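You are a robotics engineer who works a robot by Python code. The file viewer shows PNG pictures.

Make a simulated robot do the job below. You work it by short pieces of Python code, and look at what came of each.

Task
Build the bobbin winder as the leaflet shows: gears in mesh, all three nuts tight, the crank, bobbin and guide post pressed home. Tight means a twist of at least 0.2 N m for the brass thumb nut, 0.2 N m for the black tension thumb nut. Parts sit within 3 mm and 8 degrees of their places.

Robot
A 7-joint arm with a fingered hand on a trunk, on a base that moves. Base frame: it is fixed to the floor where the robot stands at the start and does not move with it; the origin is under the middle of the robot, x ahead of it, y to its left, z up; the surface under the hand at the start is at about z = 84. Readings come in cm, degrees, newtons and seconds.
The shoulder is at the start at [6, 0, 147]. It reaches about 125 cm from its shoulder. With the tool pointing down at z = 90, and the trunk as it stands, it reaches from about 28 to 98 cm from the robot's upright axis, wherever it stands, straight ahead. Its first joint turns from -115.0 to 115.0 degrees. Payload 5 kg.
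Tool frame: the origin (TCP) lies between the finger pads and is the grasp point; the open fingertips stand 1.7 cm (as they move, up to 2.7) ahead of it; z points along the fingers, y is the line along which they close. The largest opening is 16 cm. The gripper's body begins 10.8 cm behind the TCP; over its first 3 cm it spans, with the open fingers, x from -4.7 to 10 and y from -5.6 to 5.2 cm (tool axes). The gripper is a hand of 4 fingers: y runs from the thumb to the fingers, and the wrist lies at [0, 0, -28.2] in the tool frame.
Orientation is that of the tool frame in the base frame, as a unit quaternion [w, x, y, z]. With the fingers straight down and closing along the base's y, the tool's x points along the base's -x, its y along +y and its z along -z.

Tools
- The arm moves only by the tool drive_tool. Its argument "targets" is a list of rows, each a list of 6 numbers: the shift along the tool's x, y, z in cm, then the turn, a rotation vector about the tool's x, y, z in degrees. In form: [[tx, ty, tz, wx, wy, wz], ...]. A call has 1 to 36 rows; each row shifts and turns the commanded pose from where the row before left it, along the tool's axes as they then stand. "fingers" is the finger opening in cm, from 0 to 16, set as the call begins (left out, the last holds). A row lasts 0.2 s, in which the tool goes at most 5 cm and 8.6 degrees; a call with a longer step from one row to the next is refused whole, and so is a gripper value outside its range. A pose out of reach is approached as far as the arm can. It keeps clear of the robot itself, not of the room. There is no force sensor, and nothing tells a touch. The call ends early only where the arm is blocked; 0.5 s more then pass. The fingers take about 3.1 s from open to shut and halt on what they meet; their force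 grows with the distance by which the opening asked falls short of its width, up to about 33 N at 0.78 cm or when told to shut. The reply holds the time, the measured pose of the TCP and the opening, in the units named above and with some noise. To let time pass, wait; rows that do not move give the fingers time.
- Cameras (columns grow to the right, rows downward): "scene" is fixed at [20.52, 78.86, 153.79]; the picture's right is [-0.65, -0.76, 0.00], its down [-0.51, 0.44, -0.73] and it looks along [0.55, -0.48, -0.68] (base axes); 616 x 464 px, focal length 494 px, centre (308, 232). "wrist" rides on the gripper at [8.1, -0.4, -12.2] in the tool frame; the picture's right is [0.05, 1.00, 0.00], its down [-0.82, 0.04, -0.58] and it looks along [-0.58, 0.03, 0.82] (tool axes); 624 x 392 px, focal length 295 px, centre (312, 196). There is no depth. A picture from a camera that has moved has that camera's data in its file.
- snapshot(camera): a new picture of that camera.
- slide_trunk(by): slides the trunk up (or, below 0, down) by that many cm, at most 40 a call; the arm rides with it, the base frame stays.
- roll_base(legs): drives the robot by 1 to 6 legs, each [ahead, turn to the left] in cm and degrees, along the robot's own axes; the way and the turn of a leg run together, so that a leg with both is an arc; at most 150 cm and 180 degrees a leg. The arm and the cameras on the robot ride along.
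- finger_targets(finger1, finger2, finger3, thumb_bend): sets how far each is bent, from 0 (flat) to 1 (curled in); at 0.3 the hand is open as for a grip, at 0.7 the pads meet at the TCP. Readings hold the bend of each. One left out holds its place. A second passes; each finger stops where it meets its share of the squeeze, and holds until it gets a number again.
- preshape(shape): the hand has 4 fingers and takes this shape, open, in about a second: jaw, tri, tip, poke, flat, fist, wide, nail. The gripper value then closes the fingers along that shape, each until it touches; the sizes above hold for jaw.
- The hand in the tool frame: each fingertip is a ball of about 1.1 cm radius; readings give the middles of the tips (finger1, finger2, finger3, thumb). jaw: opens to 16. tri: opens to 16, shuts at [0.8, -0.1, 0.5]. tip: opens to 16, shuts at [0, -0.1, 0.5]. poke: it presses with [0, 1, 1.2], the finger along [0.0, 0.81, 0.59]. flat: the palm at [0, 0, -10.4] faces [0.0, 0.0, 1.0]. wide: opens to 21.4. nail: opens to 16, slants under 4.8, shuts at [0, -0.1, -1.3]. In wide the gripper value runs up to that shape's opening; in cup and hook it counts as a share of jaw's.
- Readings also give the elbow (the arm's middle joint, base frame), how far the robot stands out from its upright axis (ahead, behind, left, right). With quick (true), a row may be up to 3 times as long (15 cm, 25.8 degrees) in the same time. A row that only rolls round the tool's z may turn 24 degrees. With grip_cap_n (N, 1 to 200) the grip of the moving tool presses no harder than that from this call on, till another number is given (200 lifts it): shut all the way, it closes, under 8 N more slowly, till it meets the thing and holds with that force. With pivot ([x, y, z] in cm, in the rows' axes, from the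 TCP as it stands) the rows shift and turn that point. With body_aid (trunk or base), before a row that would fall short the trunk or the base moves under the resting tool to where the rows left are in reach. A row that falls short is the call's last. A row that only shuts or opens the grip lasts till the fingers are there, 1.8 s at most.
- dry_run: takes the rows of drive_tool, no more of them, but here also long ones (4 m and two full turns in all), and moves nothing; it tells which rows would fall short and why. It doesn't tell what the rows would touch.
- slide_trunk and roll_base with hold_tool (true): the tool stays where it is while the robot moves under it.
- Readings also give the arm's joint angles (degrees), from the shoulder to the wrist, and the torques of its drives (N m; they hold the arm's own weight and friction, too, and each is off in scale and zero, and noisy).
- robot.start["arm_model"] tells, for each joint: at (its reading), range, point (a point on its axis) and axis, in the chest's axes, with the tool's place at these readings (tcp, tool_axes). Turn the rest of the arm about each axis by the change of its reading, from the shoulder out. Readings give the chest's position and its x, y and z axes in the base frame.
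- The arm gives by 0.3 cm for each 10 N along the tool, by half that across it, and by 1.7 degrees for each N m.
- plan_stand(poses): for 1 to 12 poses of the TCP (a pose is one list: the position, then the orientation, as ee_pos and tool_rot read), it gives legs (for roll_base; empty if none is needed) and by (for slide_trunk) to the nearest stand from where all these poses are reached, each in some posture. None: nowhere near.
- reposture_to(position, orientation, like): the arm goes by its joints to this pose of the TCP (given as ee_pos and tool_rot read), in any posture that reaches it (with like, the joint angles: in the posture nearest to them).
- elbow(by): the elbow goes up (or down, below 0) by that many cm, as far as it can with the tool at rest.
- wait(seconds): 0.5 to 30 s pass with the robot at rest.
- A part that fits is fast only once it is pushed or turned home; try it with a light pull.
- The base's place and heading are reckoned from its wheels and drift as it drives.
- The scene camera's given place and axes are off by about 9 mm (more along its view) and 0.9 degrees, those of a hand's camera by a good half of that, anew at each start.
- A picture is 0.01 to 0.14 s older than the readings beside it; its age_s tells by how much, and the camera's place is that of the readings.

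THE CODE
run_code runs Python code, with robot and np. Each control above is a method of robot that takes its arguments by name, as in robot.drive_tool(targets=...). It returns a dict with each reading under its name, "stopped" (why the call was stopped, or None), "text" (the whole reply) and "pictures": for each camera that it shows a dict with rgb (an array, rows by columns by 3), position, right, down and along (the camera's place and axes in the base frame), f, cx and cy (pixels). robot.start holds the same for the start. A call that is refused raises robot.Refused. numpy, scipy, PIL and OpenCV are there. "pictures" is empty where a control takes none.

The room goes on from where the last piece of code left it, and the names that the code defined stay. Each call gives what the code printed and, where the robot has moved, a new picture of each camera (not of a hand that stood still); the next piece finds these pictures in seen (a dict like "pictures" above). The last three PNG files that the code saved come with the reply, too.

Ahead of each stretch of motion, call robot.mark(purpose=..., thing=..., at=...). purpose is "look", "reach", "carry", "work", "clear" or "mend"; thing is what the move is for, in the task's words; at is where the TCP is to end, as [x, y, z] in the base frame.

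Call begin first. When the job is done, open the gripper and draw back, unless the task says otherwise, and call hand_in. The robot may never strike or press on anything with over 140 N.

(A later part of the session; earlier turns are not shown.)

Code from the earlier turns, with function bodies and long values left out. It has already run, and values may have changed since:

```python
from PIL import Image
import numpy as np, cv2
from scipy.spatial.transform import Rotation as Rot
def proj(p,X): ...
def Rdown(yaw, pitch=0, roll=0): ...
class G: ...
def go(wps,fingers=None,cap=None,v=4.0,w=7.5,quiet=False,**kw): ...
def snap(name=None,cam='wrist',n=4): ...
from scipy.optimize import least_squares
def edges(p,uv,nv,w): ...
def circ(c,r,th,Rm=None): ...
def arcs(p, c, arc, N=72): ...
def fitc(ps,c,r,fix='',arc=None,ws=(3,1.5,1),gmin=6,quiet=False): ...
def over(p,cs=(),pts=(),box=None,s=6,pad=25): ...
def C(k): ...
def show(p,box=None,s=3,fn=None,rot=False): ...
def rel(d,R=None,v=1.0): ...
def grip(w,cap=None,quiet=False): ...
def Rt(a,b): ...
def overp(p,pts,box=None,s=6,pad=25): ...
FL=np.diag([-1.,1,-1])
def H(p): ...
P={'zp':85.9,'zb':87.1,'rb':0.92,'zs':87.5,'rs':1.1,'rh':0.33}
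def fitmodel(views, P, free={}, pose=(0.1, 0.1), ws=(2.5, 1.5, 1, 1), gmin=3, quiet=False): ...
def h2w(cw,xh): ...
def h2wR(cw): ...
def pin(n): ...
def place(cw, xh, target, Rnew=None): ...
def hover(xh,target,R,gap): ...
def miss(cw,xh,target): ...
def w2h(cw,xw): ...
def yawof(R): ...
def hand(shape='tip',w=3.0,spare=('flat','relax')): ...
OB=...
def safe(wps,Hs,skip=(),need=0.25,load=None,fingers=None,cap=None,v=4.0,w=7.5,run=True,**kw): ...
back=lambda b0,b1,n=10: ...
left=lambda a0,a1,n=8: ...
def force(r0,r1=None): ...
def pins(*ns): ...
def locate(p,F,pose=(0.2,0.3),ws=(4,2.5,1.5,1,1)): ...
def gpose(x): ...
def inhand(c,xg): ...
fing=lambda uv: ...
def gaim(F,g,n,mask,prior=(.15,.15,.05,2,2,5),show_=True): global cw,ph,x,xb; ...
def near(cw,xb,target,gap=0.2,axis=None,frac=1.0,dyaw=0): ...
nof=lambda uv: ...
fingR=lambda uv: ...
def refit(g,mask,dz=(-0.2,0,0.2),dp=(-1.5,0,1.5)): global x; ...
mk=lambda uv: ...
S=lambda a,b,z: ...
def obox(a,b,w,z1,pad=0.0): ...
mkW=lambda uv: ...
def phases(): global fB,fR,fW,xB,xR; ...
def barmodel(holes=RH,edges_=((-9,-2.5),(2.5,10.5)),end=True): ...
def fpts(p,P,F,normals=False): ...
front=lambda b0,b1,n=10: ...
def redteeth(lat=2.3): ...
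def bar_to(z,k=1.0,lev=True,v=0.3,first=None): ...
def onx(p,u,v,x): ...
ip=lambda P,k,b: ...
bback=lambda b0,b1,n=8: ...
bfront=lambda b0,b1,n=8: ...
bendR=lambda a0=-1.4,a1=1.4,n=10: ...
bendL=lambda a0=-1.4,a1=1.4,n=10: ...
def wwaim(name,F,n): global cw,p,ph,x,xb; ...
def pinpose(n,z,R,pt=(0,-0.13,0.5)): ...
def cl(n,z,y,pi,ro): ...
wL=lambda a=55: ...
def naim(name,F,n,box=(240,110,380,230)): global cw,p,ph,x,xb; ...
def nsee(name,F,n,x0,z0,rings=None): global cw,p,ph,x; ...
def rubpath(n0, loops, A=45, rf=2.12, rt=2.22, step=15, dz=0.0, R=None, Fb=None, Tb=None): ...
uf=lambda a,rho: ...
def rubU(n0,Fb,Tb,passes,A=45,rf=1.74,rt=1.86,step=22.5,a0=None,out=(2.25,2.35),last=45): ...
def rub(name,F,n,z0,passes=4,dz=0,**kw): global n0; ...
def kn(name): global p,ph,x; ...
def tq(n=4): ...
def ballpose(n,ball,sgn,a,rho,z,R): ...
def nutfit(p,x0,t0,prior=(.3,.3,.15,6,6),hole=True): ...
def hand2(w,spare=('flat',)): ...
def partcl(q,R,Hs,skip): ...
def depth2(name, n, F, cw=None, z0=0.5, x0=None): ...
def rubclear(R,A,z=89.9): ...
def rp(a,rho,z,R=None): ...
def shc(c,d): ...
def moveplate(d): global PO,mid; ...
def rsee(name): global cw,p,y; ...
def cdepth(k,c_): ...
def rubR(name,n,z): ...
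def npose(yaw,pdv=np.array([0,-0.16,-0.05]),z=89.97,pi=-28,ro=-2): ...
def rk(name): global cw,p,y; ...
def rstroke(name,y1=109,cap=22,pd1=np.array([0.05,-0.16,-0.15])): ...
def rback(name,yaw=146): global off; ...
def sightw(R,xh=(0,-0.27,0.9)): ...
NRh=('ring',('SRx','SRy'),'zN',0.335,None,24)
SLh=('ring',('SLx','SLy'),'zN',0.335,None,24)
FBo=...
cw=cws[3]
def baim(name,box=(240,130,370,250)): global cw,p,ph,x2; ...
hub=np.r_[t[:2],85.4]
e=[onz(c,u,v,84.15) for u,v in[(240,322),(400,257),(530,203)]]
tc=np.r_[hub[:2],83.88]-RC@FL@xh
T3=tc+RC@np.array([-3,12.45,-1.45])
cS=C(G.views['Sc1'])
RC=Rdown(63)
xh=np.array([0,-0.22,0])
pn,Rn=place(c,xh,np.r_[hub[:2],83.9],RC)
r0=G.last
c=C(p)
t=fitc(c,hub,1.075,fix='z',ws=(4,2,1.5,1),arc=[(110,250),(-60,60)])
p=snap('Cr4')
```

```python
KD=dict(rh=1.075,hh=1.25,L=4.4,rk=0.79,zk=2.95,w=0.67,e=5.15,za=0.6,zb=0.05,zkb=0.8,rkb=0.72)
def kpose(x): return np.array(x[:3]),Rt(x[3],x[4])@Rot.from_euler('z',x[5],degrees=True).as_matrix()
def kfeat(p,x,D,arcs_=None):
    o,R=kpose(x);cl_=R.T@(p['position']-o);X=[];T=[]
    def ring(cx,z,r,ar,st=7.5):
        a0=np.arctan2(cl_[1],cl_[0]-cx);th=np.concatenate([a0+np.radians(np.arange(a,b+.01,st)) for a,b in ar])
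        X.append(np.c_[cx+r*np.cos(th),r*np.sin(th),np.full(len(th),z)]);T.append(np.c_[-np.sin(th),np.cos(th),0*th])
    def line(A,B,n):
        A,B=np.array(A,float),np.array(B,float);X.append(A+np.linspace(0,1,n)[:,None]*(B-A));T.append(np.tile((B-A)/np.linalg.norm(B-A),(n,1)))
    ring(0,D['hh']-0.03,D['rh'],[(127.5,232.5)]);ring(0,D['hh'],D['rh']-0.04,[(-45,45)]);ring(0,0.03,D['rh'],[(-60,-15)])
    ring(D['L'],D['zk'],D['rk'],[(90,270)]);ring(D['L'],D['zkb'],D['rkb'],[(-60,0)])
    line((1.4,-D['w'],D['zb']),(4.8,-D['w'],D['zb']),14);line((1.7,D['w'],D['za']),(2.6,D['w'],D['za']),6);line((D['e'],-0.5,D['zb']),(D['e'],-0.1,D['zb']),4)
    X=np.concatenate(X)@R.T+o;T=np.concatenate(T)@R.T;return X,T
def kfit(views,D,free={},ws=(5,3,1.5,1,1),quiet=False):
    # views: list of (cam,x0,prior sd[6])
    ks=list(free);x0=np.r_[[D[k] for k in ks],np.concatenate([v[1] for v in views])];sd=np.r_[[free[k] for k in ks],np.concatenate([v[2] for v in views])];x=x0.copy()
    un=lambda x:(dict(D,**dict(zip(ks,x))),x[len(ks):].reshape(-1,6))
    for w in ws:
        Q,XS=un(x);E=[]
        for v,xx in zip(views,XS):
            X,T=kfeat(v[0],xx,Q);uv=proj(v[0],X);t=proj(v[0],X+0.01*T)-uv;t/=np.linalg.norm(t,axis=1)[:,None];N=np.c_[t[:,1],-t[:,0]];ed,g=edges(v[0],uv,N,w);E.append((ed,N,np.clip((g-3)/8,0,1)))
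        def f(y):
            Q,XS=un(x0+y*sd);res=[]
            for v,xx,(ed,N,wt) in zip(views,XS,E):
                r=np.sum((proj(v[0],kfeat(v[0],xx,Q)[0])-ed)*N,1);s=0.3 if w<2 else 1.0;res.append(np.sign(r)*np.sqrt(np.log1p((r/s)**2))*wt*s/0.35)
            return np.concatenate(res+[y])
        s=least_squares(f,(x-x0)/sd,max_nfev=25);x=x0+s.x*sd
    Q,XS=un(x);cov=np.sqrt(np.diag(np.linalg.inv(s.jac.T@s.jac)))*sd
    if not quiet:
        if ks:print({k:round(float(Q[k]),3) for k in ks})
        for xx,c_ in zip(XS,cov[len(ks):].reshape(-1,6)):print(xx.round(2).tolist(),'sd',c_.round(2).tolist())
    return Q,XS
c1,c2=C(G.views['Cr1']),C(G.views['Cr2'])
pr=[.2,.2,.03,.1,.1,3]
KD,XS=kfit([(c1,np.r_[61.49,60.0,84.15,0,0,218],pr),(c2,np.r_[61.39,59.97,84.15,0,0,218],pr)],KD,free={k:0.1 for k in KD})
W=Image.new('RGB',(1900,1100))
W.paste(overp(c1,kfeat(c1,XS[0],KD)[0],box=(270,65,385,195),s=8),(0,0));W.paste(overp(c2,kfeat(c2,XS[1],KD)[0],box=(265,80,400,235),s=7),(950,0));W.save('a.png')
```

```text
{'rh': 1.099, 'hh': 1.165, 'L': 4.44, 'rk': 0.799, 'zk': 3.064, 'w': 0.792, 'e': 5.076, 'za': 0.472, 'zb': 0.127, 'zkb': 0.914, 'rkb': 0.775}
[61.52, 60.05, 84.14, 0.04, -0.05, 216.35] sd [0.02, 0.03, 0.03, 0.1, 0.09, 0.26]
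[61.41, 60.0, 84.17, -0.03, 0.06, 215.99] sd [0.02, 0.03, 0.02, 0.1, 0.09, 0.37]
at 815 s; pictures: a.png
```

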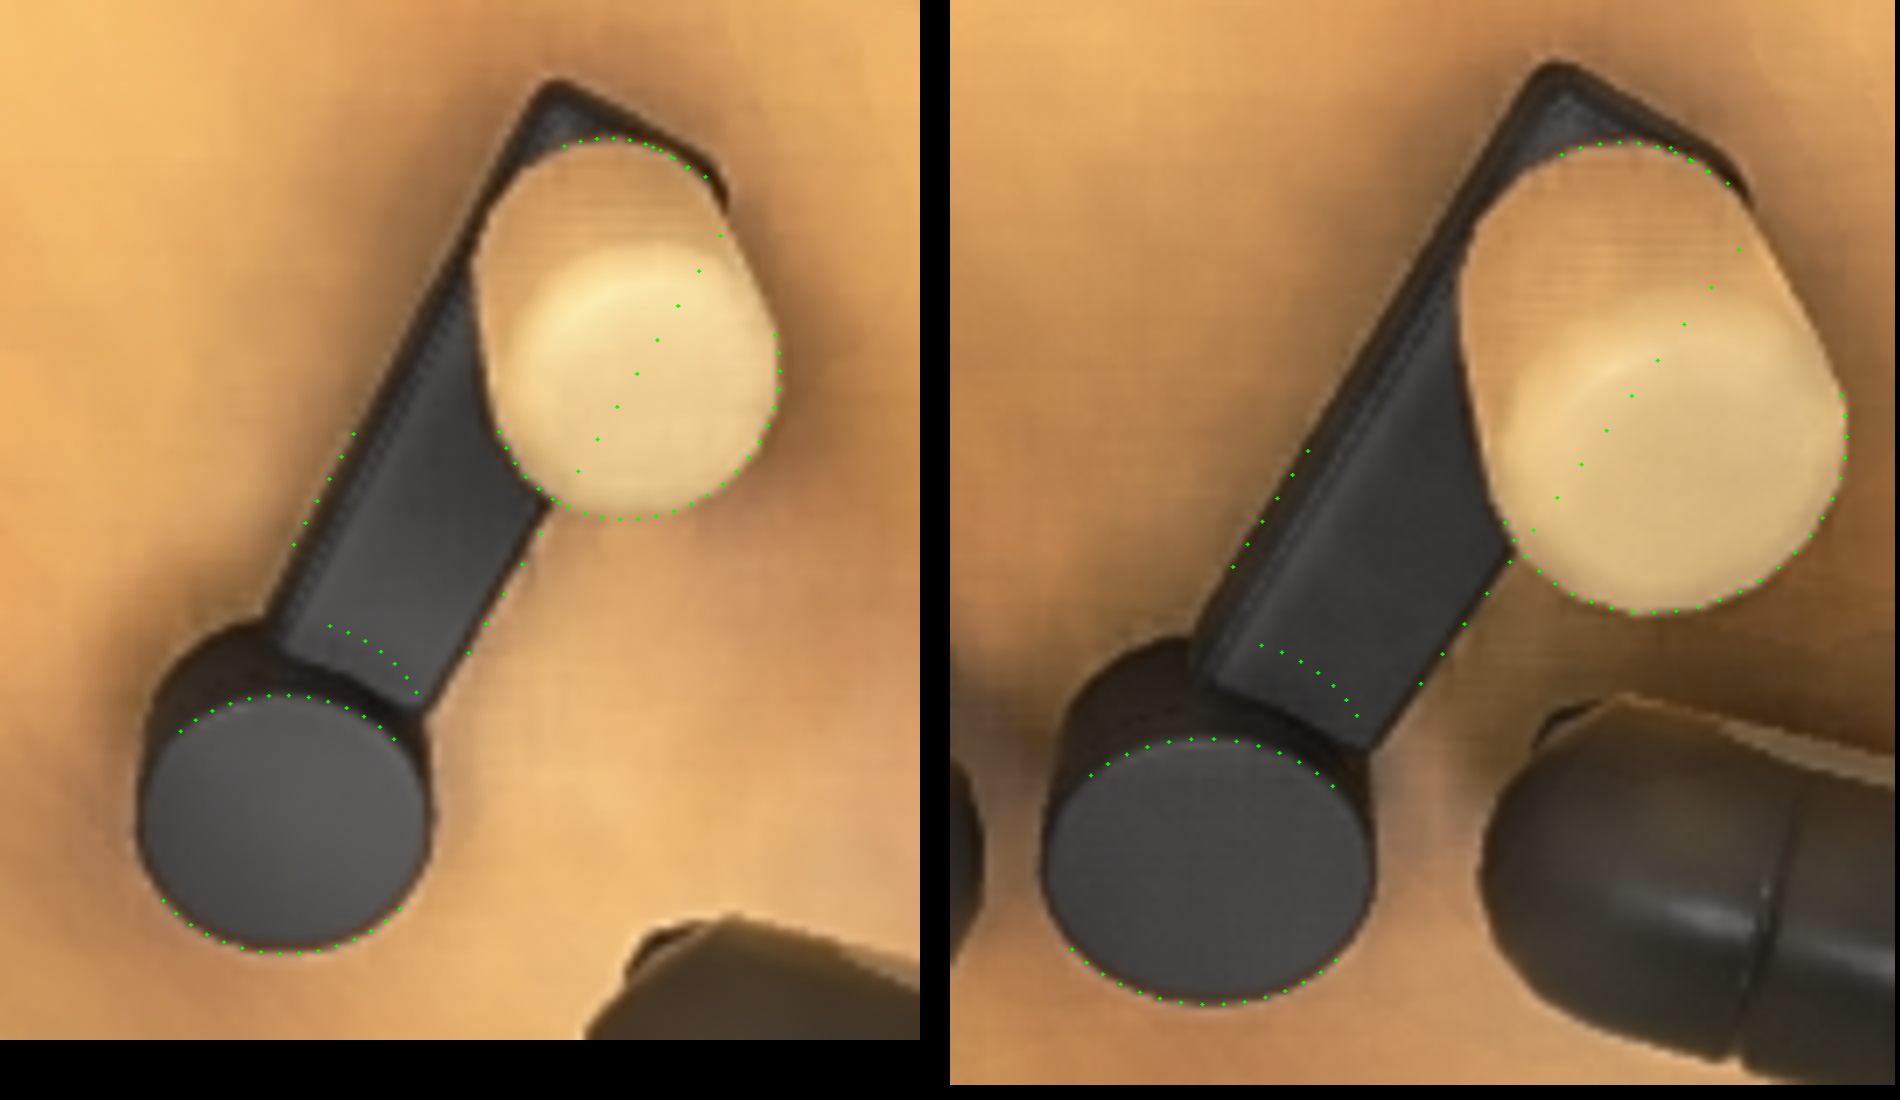

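```python
def kfeat(p,x,D,arcs_=None):
    o,R=kpose(x);cl_=R.T@(p['position']-o);X=[];T=[]
    def ring(cx,z,r,ar,st=7.5):
        a0=np.arctan2(cl_[1],cl_[0]-cx);th=np.concatenate([a0+np.radians(np.arange(a,b+.01,st)) for a,b in ar])
        X.append(np.c_[cx+r*np.cos(th),r*np.sin(th),np.full(len(th),z)]);T.append(np.c_[-np.sin(th),np.cos(th),0*th])
    def line(A,B,n):
        A,B=np.array(A,float),np.array(B,float);X.append(A+np.linspace(0,1,n)[:,None]*(B-A));T.append(np.tile((B-A)/np.linalg.norm(B-A),(n,1)))
    ring(0,D['hh']-0.05,D['rh'],[(120,240)]);ring(0,D['hh'],D['rh2'],[(-52.5,52.5)]);ring(0,0.04,D['rh'],[(15,67.5)])
    ring(D['L'],D['zk'],D['rk'],[(90,270)]);ring(D['L'],D['zkb'],D['rkb'],[(0,75)])
    line((1.4,D['w'],D['zb']),(4.9,D['w'],D['zb']),14);line((1.6,-D['w'],D['za']),(2.4,-D['w'],D['za']),6);line((D['e'],0.5,D['zb']),(D['e'],0.15,D['zb']),4)
    X=np.concatenate(X)@R.T+o;T=np.concatenate(T)@R.T;return X,T
KD=dict(rh=1.09,rh2=1.04,hh=1.2,L=4.45,rk=0.79,zk=3.05,w=0.7,e=5.3,za=0.6,zb=0.08,zkb=0.9,rkb=0.77)
KD,XS=kfit([(c1,XS[0],pr),(c2,XS[1],pr)],KD,free={k:0.05 if k in('zb','rh','rh2') else 0.1 for k in KD},ws=(3,2,1.5,1,1))
def tohand(cw,xw):
    o,R=kpose(xw);Rh=h2wR(cw).T@R;yaw=np.degrees(np.arctan2(Rh[1,0],Rh[0,0]));rv=Rot.from_matrix(Rh@Rot.from_euler('z',-yaw,degrees=True).as_matrix()).as_rotvec(degrees=True);return np.r_[w2h(cw,o),rv[:2],yaw]
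k2=tohand(c2,XS[1]);print(k2);prh=[.3,.3,.3,6,6,5]
_,(k3,)=kfit([(H(G.views['Cr3']),k2,prh)],KD)
_,(k4,)=kfit([(H(G.views['Cr4']),k3+[0,0,0,-2,-6,0],prh)],KD)
W=Image.new('RGB',(1900,1100))
W.paste(overp(c2,kfeat(c2,XS[1],KD)[0],box=(265,80,400,235),s=7),(0,0));ph=H(G.views['Cr4']);W.paste(overp(ph,kfeat(ph,k4,KD)[0],box=(265,80,400,235),s=7),(950,0));W.save('a.png')
```

```text
{'rh': 1.107, 'rh2': 1.053, 'hh': 1.197, 'L': 4.465, 'rk': 0.786, 'zk': 3.235, 'w': 0.689, 'e': 5.157, 'za': 0.538, 'zb': 0.065, 'zkb': 1.188, 'rkb': 0.783}
[61.51, 60.04, 84.13, 0.07, -0.07, 216.86] sd [0.01, 0.02, 0.03, 0.09, 0.09, 0.15]
[61.39, 59.97, 84.18, -0.06, 0.03, 216.93] sd [0.01, 0.02, 0.02, 0.09, 0.09, 0.18]
[  0.05  -0.21   0.18  -0.1   -0.14 154.16]
[0.02, -0.14, 0.26, -0.18, -0.05, 154.95] sd [0.01, 0.01, 0.01, 0.15, 0.09, 0.1]
[0.12, -0.19, 0.34, -1.77, -4.9, 154.57] sd [0.01, 0.01, 0.01, 0.16, 0.12, 0.09]
at 815 s; pictures: a.png
```

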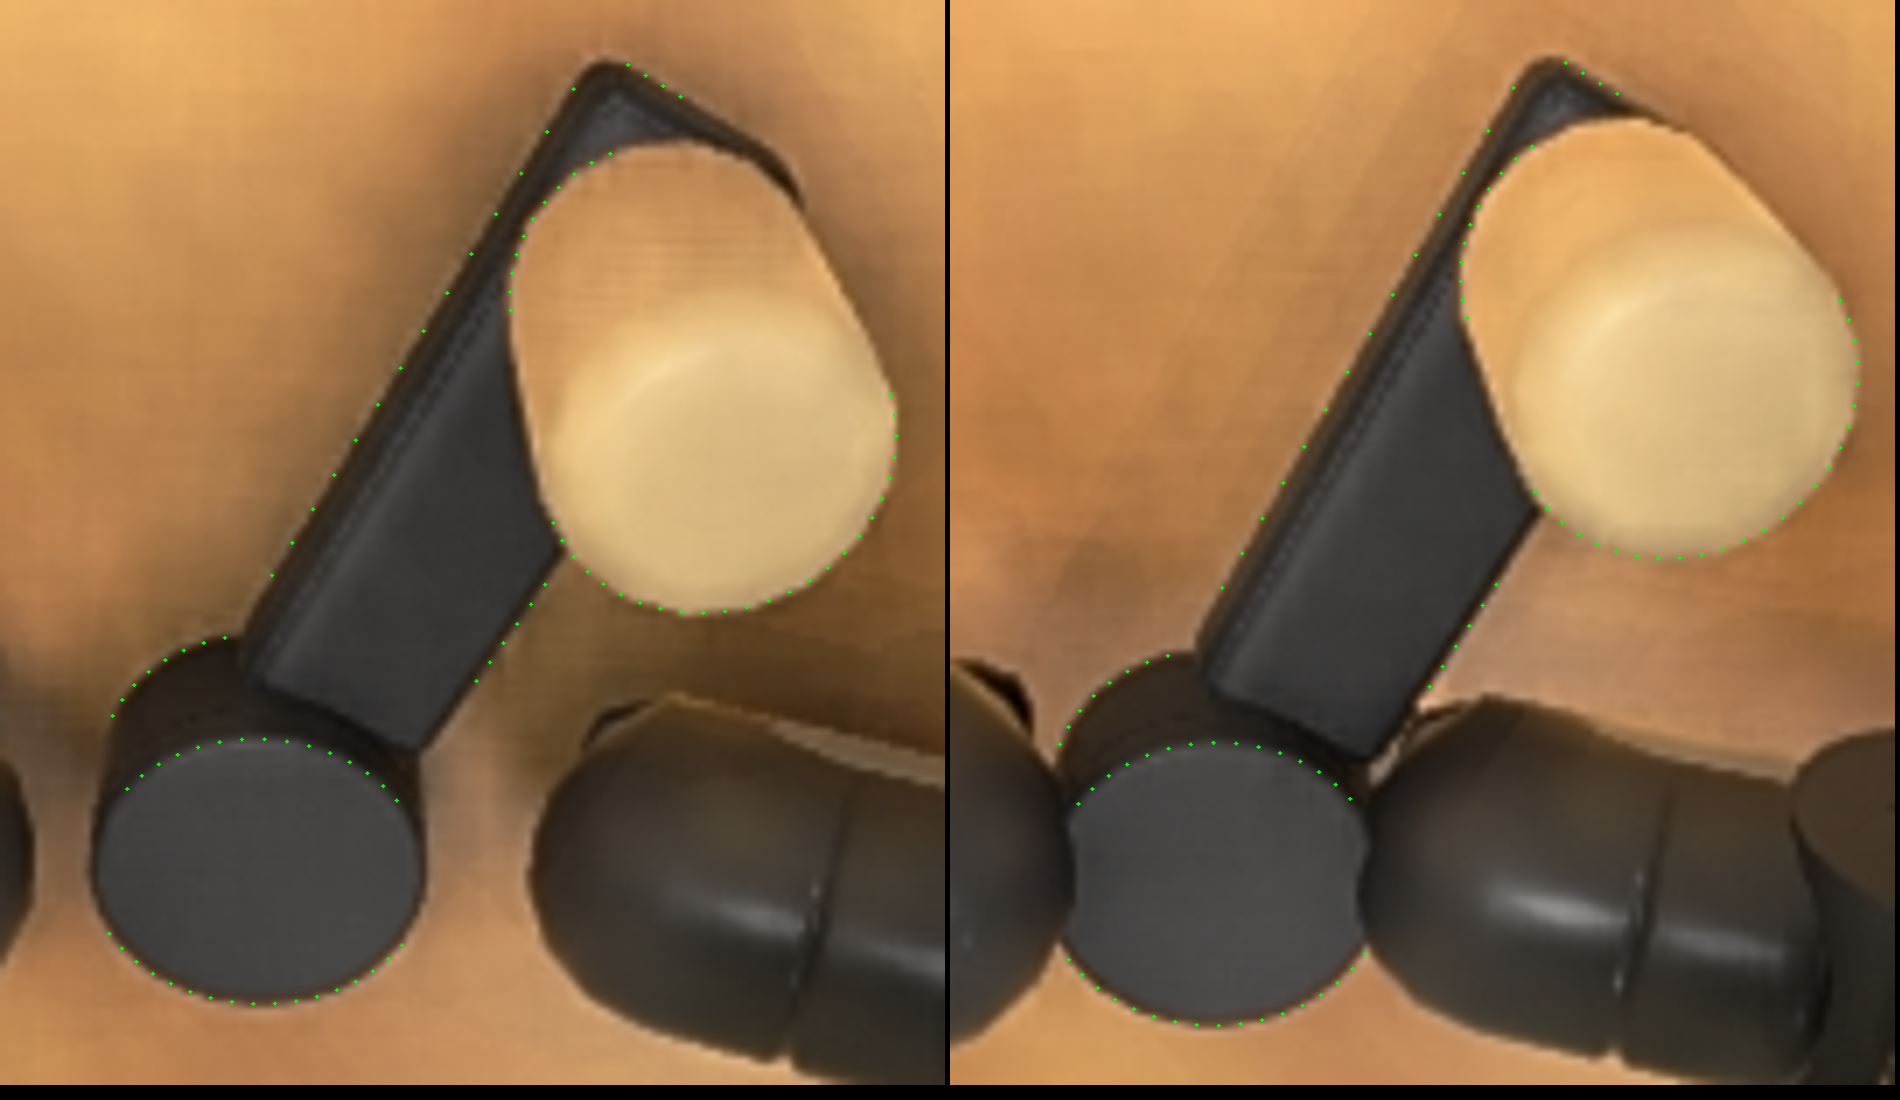

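```python
for k in('hub','knob','carm'):OB.pop(k,None)
def kload(x):
    o,R=kpose(x);return [tuple(FL@(o+R@np.array(v[:3])))+(v[3],) for v in[(0,0,0.9,1.1),(2,0,0.5,0.7),(3.2,0,0.5,0.7),(4.5,0,0.5,0.85),(4.45,0,2.7,0.8)]]
yF=96.36+180-k4[5];print('final yaw',yF)
TR=np.array([P['Rtx'],P['Rty'],P['zRt']]);print(TR)
Hc_=hand('nail',1.7,('flat','relax'))
W1=[rel([1.5,-1.5,1.8],v=1.5),(np.array([72,54,89.5]),Rdown(85),3.0),(np.array([89,54.5,92.0]),Rdown(yF),3.0)]
robot.mark(purpose='carry',thing='crank',at=(TR+[0,0,0.3]).round(1).tolist())
safe(W1,Hc_,skip=('table',),load=kload(k4),fingers=0,cap=10);print(G.last['fingertips'])
p=snap('Cr5');ph=H(p);_,(k5,)=kfit([(ph,k4,prh)],KD,ws=(8,5,3,1.5,1,1))
overp(ph,kfeat(ph,k5,KD)[0],box=(255,70,410,245),s=7).save('a.png')
```

```text
final yaw 121.79089911800952
[100.44  55.95  91.94]
clear: rail/spare 0.6@0 of 13
t 818.3 tcp [89.22 54.63 91.71] dev [ 0.22  0.13 -0.29] rot [-0.21  0.23 -0.43] ee-dev [ 0.28  0.15 -0.29] grip 1.56 
[[3.02, 10.5, 0.11], [-0.08, 1.62, -1.25], [-2.97, 9.39, 0.45], [-0.09, -2.24, -1.4]]
[0.16, -0.2, 0.32, -2.37, -6.38, 154.38] sd [0.01, 0.01, 0.01, 0.17, 0.1, 0.1]
at 818 s; pictures: scene, wrist, a.png
```

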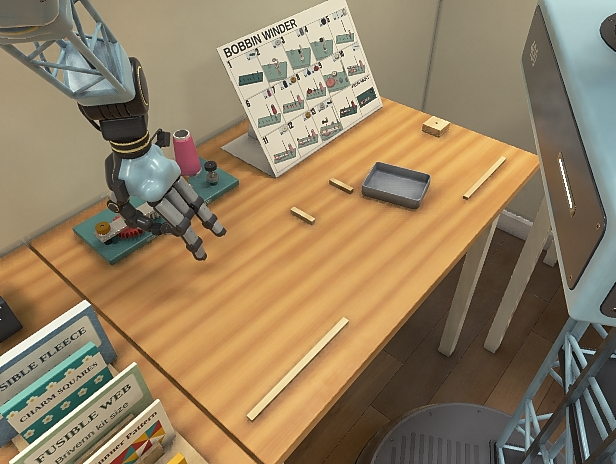

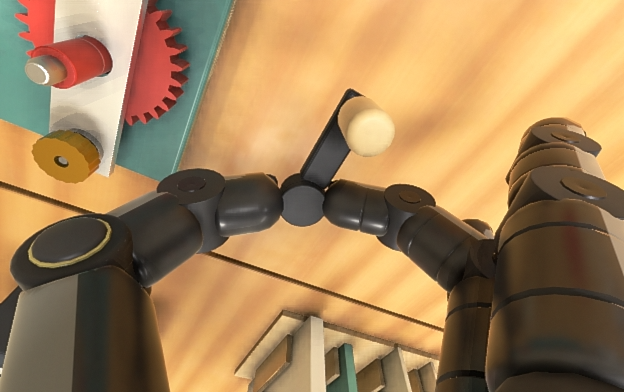

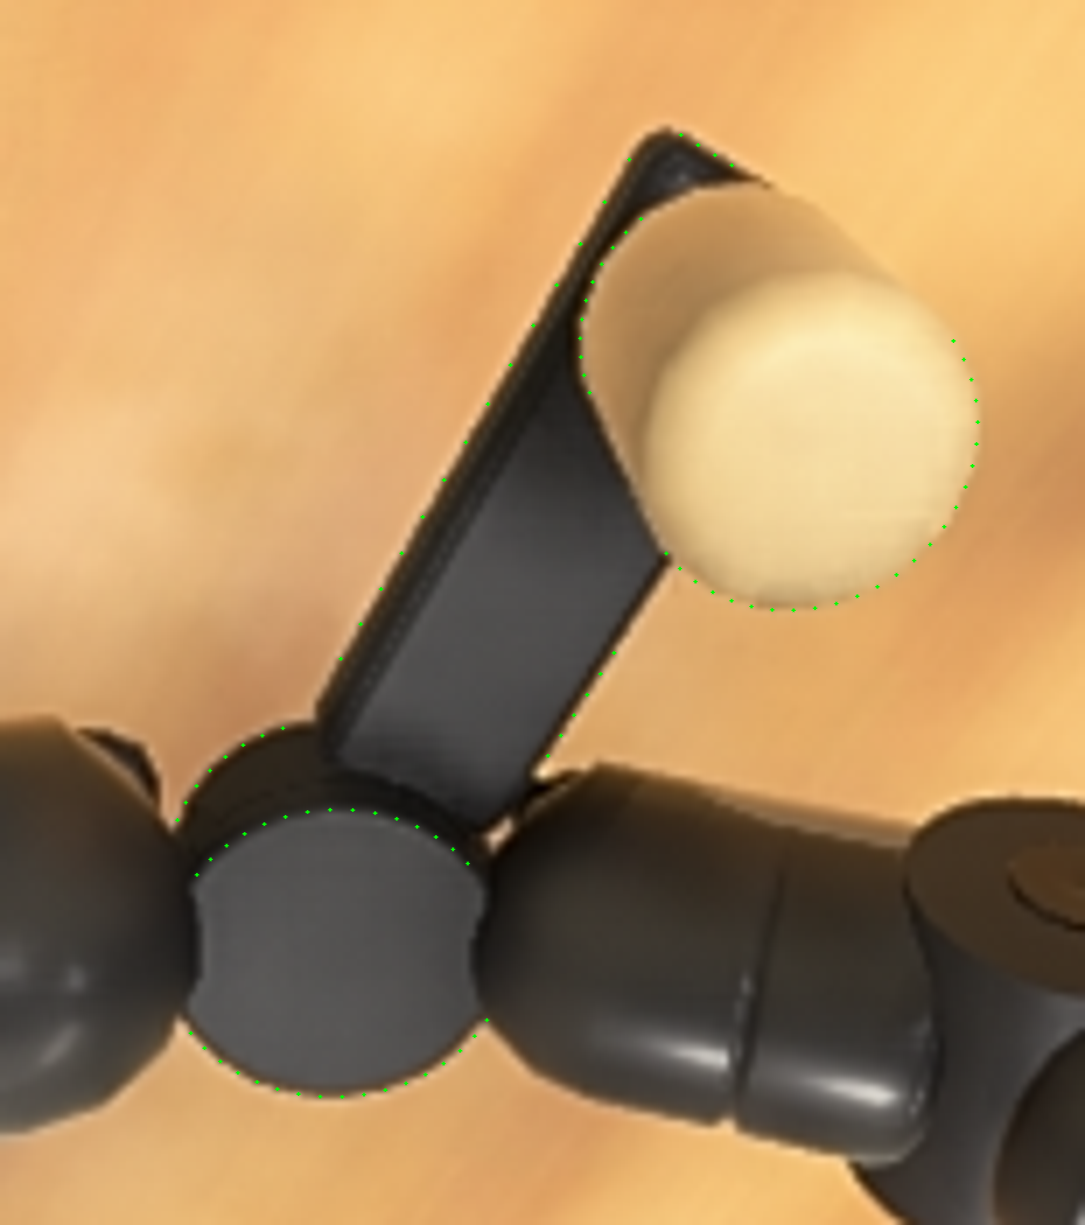

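```python
c5=C(p)
RtF2=('ring',('Rtx','Rty'),'zRt','rRt',None,24);RhF=('ring',('Rhx','Rhy'),'zRh','rRh',[(-70,70)],24)
F5_=[RtF2,RhF,SLh,bfront(11,20,10),bback(15.5,18,4),front(12,21,10),left(-4,-2.5,3),left(2.5,7,4)]
FBo2=[f for f in FBo]+[RhF]
Q,cws=fitmodel([(c5,F5_),(C(G.views['Bo14']),FBo2),(C(G.views['Bo8']),FBo2)],P,free={'Rtx':.1,'Rty':.1,'zRt':.1,'Rhx':.1,'Rhy':.1,'zRh':.1},pose=(0.3,0.3),ws=(6,4,2.5,1.5,1,1))
overp(cws[0],fpts(cws[0],Q,F5_),box=(0,0,240,200),s=7).save('a.png');print(pin('PR'))
```

```text
{'Rtx': (np.float64(100.417), np.float64(0.009)), 'Rty': (np.float64(55.956), np.float64(0.025)), 'zRt': (np.float64(91.938), np.float64(0.018)), 'Rhx': (np.float64(100.274), np.float64(0.011)), 'Rhy': (np.float64(55.784), np.float64(0.028)), 'zRh': (np.float64(91.323), np.float64(0.022))}
view [0.103, -0.121, 0.316, -0.38, 0.695, 0.403] sd [0.06, 0.04, 0.04, 0.12, 0.18, 0.11]
view [0.059, -0.02, 0.036, -0.188, 0.057, 0.427] sd [0.01, 0.01, 0.02, 0.05, 0.06, 0.03]
view [0.121, -0.032, -0.102, -0.092, 0.179, 0.177] sd [0.01, 0.01, 0.01, 0.05, 0.05, 0.03]
[100.45  55.95  88.64]
at 818 s; pictures: a.png
```

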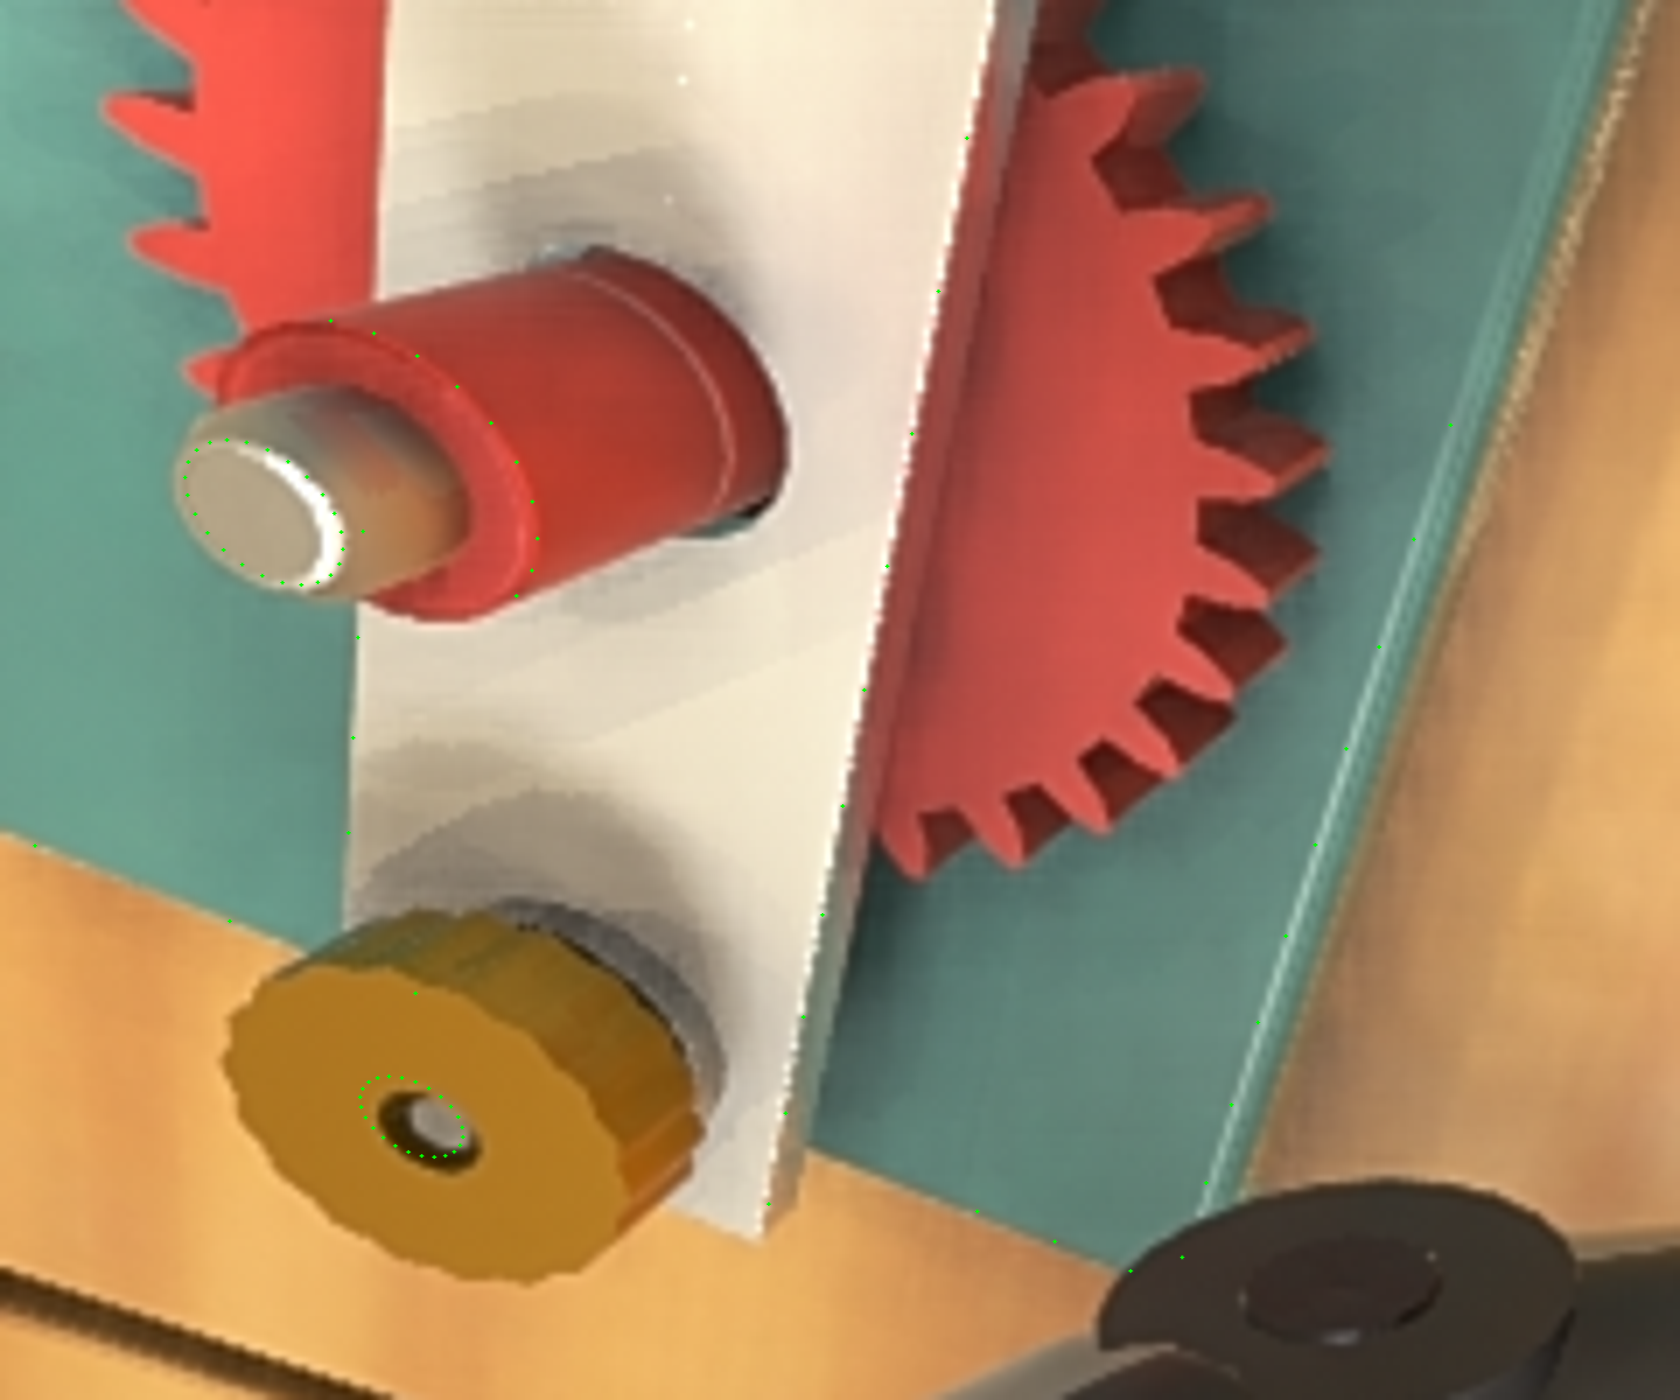

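```python
TR=np.array([100.445,55.955,91.94]);YK=96.36+180
def Rfor(k,extra=0.0):
    Rk=kpose(k)[1];ax=np.array([k[3],k[4],0.]);ax/=np.linalg.norm(ax);Rk=Rot.from_rotvec(ax*extra,degrees=True).as_matrix()@Rk
    return Rot.from_euler('z',YK,degrees=True).as_matrix()@Rk.T@FL
RF=Rfor(k5,0.6);print(yawof(RF),RF[:,2])
G.pdev=np.array([0.3,0.05,-0.2]);hK=hover(k5[:3],TR,RF,0.7);print(hK)
W2=[(np.array([95.5,55.2,94.0]),RF,2.2),(hK+[0,0,0.9],RF,1.5),(hK,RF,0.5)]
safe(W2,Hc_,skip=('table',('redS','load')),load=kload(k5))
p=snap('Cr6');c=C(p);ph=H(p);_,(k6,)=kfit([(ph,k5,prh)],KD,ws=(5,3,1.5,1,1))
overp(c,fpts(c,P,[SLh,NRh,bback(-1.3,20,30),bfront(-1.3,20,30),front(0,21,20),back(0,21,20),left(-4,9,14)]),box=(100,0,520,392),s=3.5).save('a.png')
```

```text
122.13252986753226 [ 0.03 -0.13 -0.99]
[100.29  55.32  92.55]
clear: redS/pinch 0.8@10 of 11
t 820.9 tcp [100.53  55.22  92.21] dev [ 0.24 -0.1  -0.34] rot [ 0.06 -0.03  0.06] ee-dev [ 0.23 -0.02 -0.21] grip 1.56 
[0.19, -0.2, 0.3, -2.69, -7.24, 154.41] sd [0.01, 0.01, 0.02, 0.19, 0.11, 0.1]
at 821 s; pictures: scene, wrist, a.png
```

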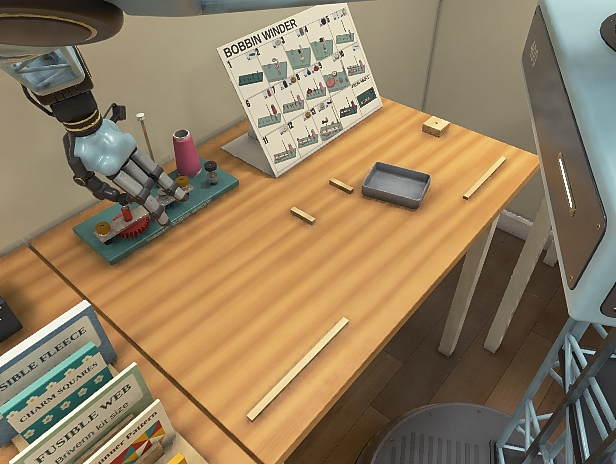

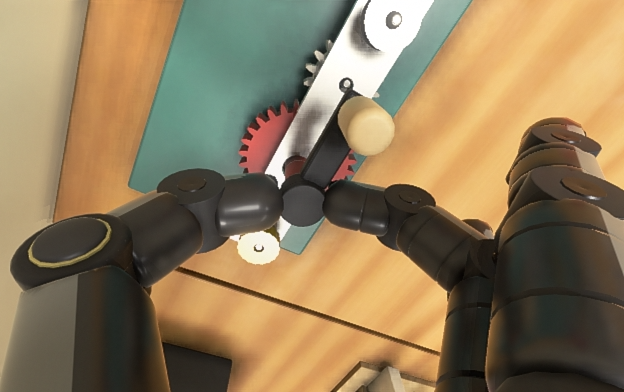

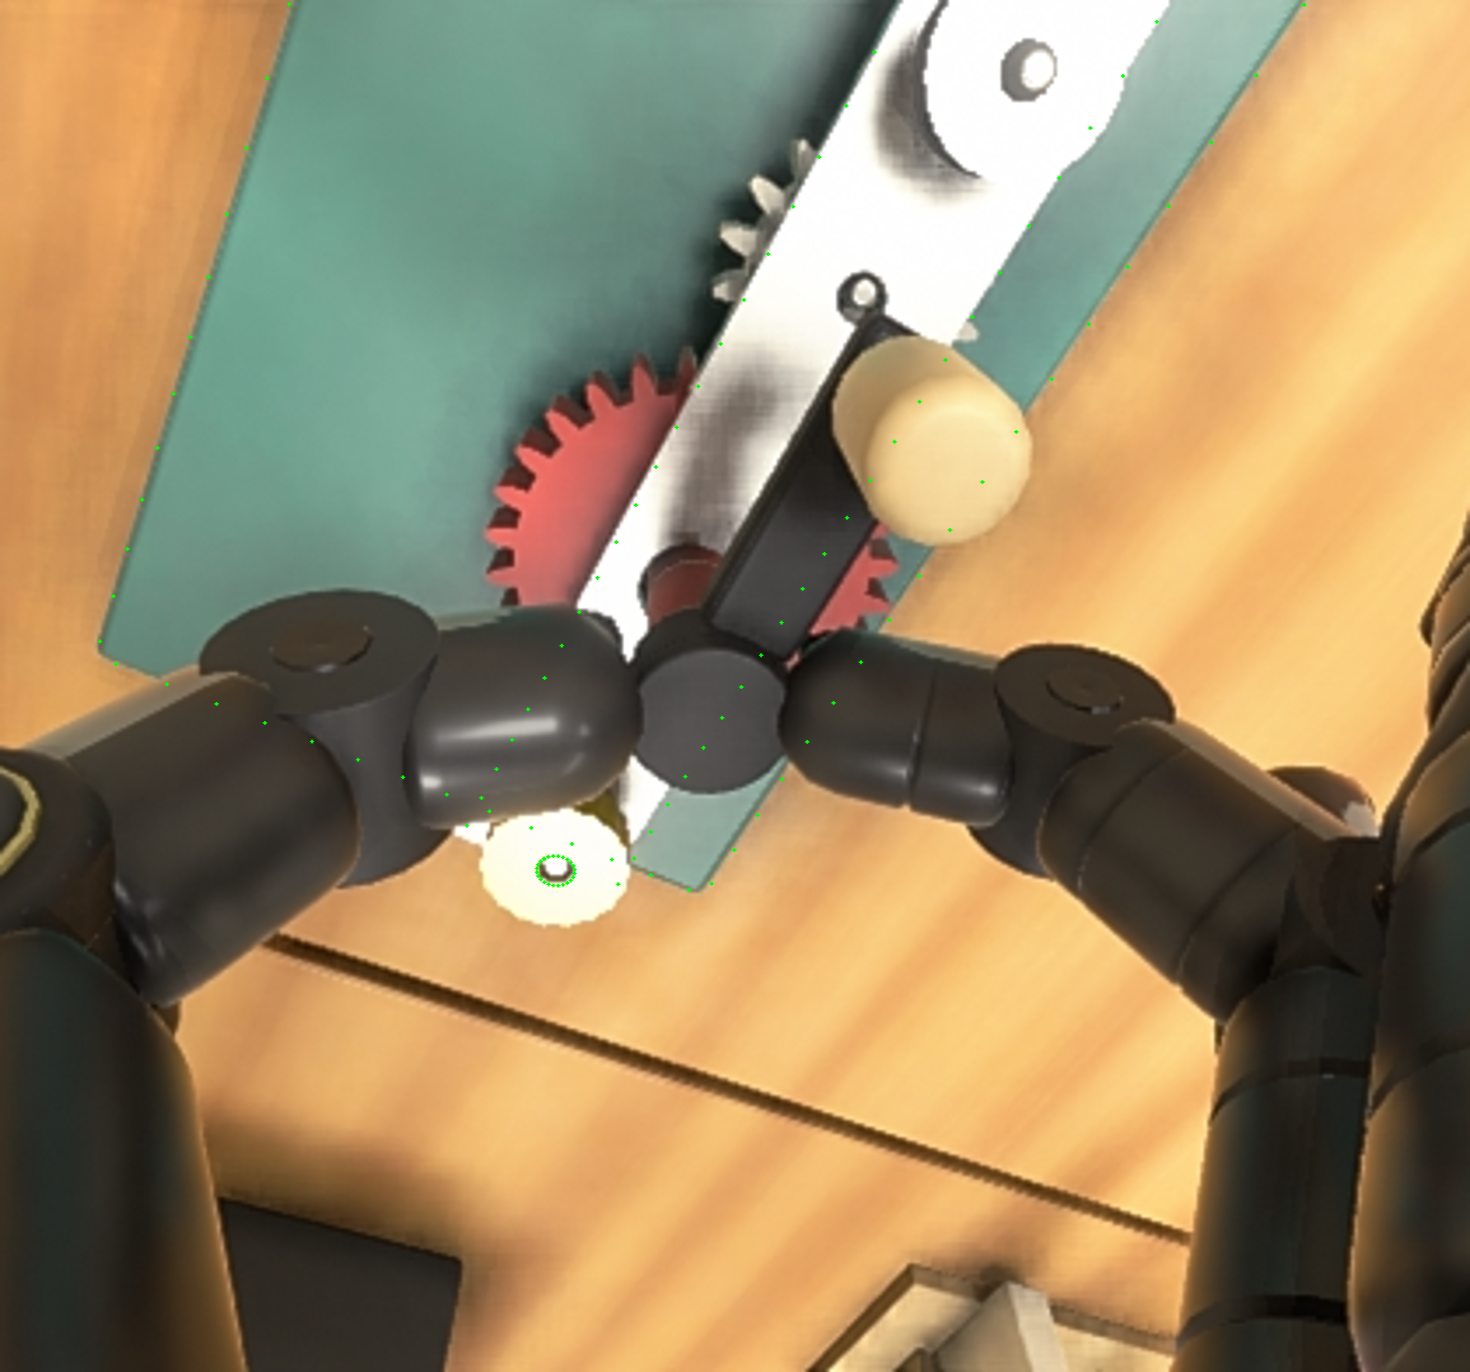

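```python
P['Btx'],P['Bty']=101.43,47.12
PWt=('ring',('PWx','PWy'),'PWz','PWt',None,18);BtA=('ring',('Btx','Bty'),'zBt','rBt',[(0,359)],18)
FKr=[SLh,PWt,BtA,bback(3.5,6,5),bback(10,14.5,10),bfront(6,7.8,4),bfront(18.8,20,3),front(3,8,10),front(19,21,4),back(5,21,20),left(-4,-3,4),left(8.3,9.1,3)]
def kaim(name,box=(225,0,420,275),s=5.5):
    global p,cw,ph,kk
    p=snap(name) if name not in G.views else G.views[name];cw=locate(p,FKr,pose=(0.3,0.3),ws=(5,3,2,1.5,1,1));ph=H(p);_,(kk,)=kfit([(ph,kk,prh)],KD,ws=(4,2.5,1.5,1,1))
    miss(cw,kk[:3],TR);Rw=h2wR(cw)@kpose(kk)[1];print('axis',Rw[:,2].round(3),'yaw %.1f'%(np.degrees(np.arctan2(Rw[1,0],Rw[0,0]))%360),'foot',h2w(cw,kk[:3])-TR,'tips',G.last['fingertips'][1],G.last['fingertips'][3],G.last['grip_width'])
    overp(cw,np.r_[fpts(cw,P,FKr),[h2w(cw,q) for q in kfeat(ph,kk,KD)[0]],circ(np.r_[TR[:2],88.7],0.8,arcs(cw,TR,[(-90,90)],36)),circ(np.r_[TR[:2],91.06],0.8,arcs(cw,TR,[(-90,90)],36))],box=box,s=s).save('a.png')
kk=k6.copy();kaim('Cr6')
```

```text
view [0.113, -0.007, 0.122, -0.116, 0.275, 0.293] sd [0.02, 0.03, 0.02, 0.1, 0.06, 0.04]
[0.19, -0.2, 0.3, -2.7, -7.24, 154.41] sd [0.01, 0.01, 0.02, 0.19, 0.11, 0.1]
gap 0.67 miss at meeting [-0.05 -0.2 ] pdev [ 0.27 -0.16 -0.21]
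axis [ 0.01 -0.    1.  ] yaw 276.7 foot [ 0.17 -0.49  0.67] tips [-0.08, 1.62, -1.25] [-0.09, -2.24, -1.4] 1.56
at 821 s; pictures: a.png
```

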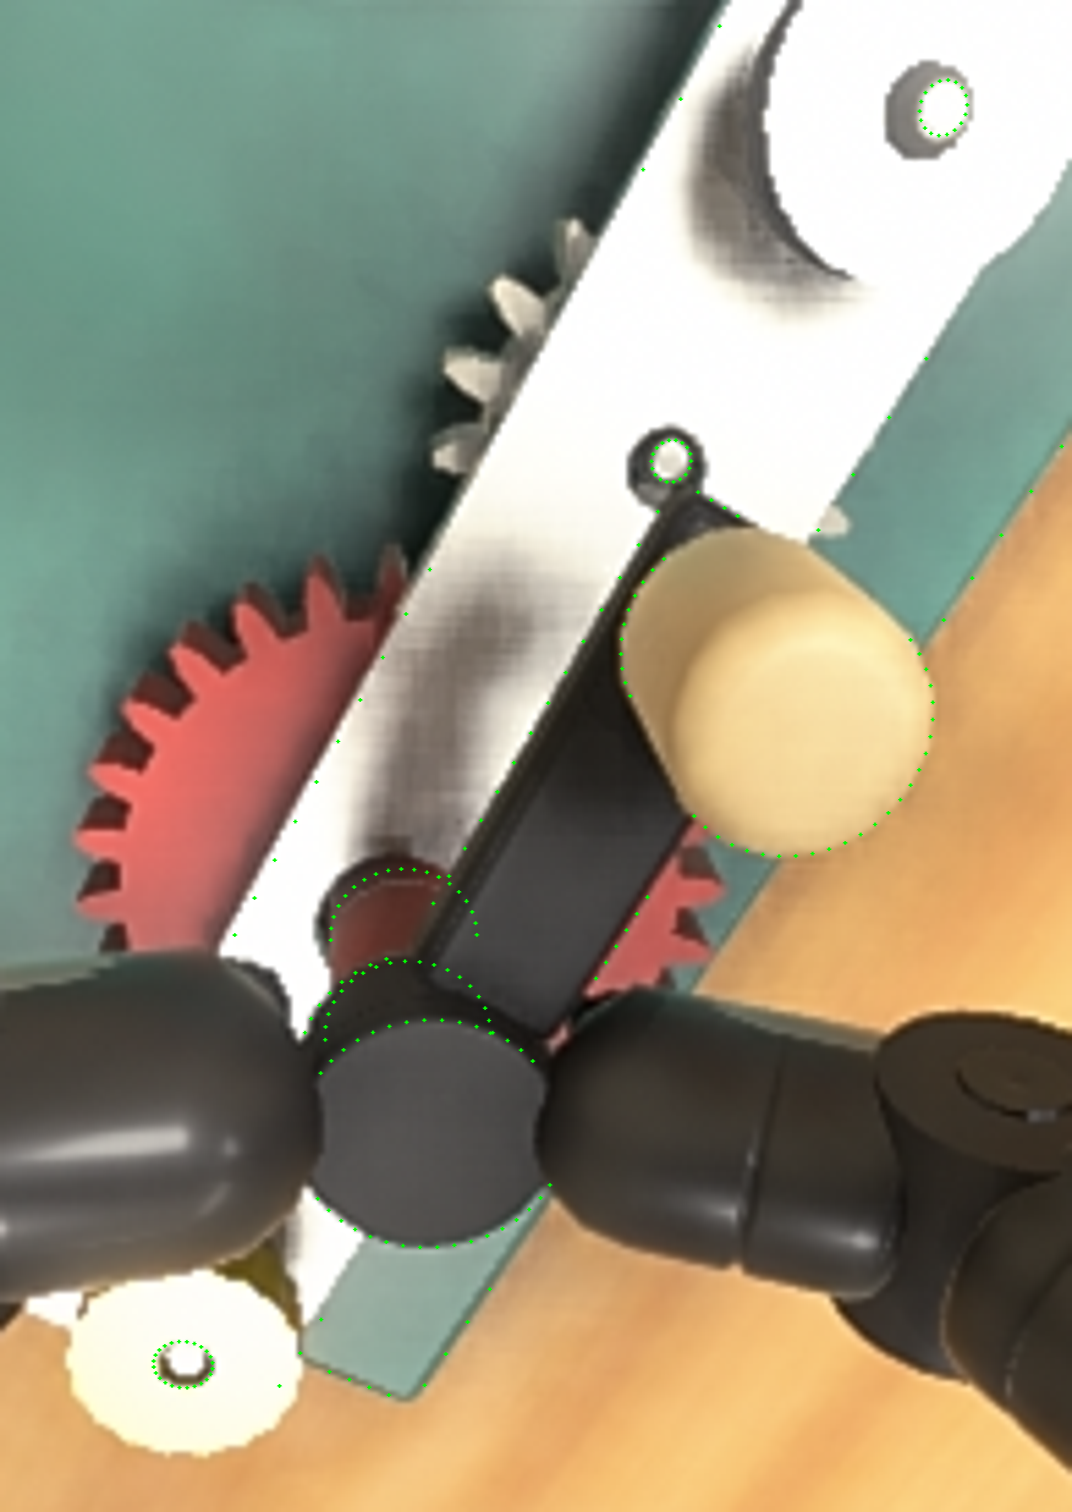

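```python
near(cw,kk[:3],TR,gap=0.2,axis=kpose(kk)[1][:,2],frac=1.3);kaim('Cr7',box=(240,60,400,275),s=6.5)
```

```text
t 822.3 tcp [100.46  55.68  91.8 ] dev [ 0.27 -0.05 -0.28] rot [-0.13  0.01  0.09] ee-dev [ 0.35  0.16 -0.25] grip 1.56 
view [0.121, 0.061, -0.015, -0.024, 0.29, 0.24] sd [0.02, 0.03, 0.02, 0.11, 0.07, 0.04]
[0.19, -0.2, 0.31, -2.72, -7.28, 154.41] sd [0.01, 0.01, 0.02, 0.19, 0.11, 0.1]
gap 0.13 miss at meeting [0.07 0.12] pdev [ 0.31 -0.01 -0.28]
axis [-0.  0.  1.] yaw 276.7 foot [0.11 0.07 0.13] tips [-0.08, 1.62, -1.25] [-0.09, -2.24, -1.4] 1.56
at 822 s; pictures: scene, wrist, a.png
```

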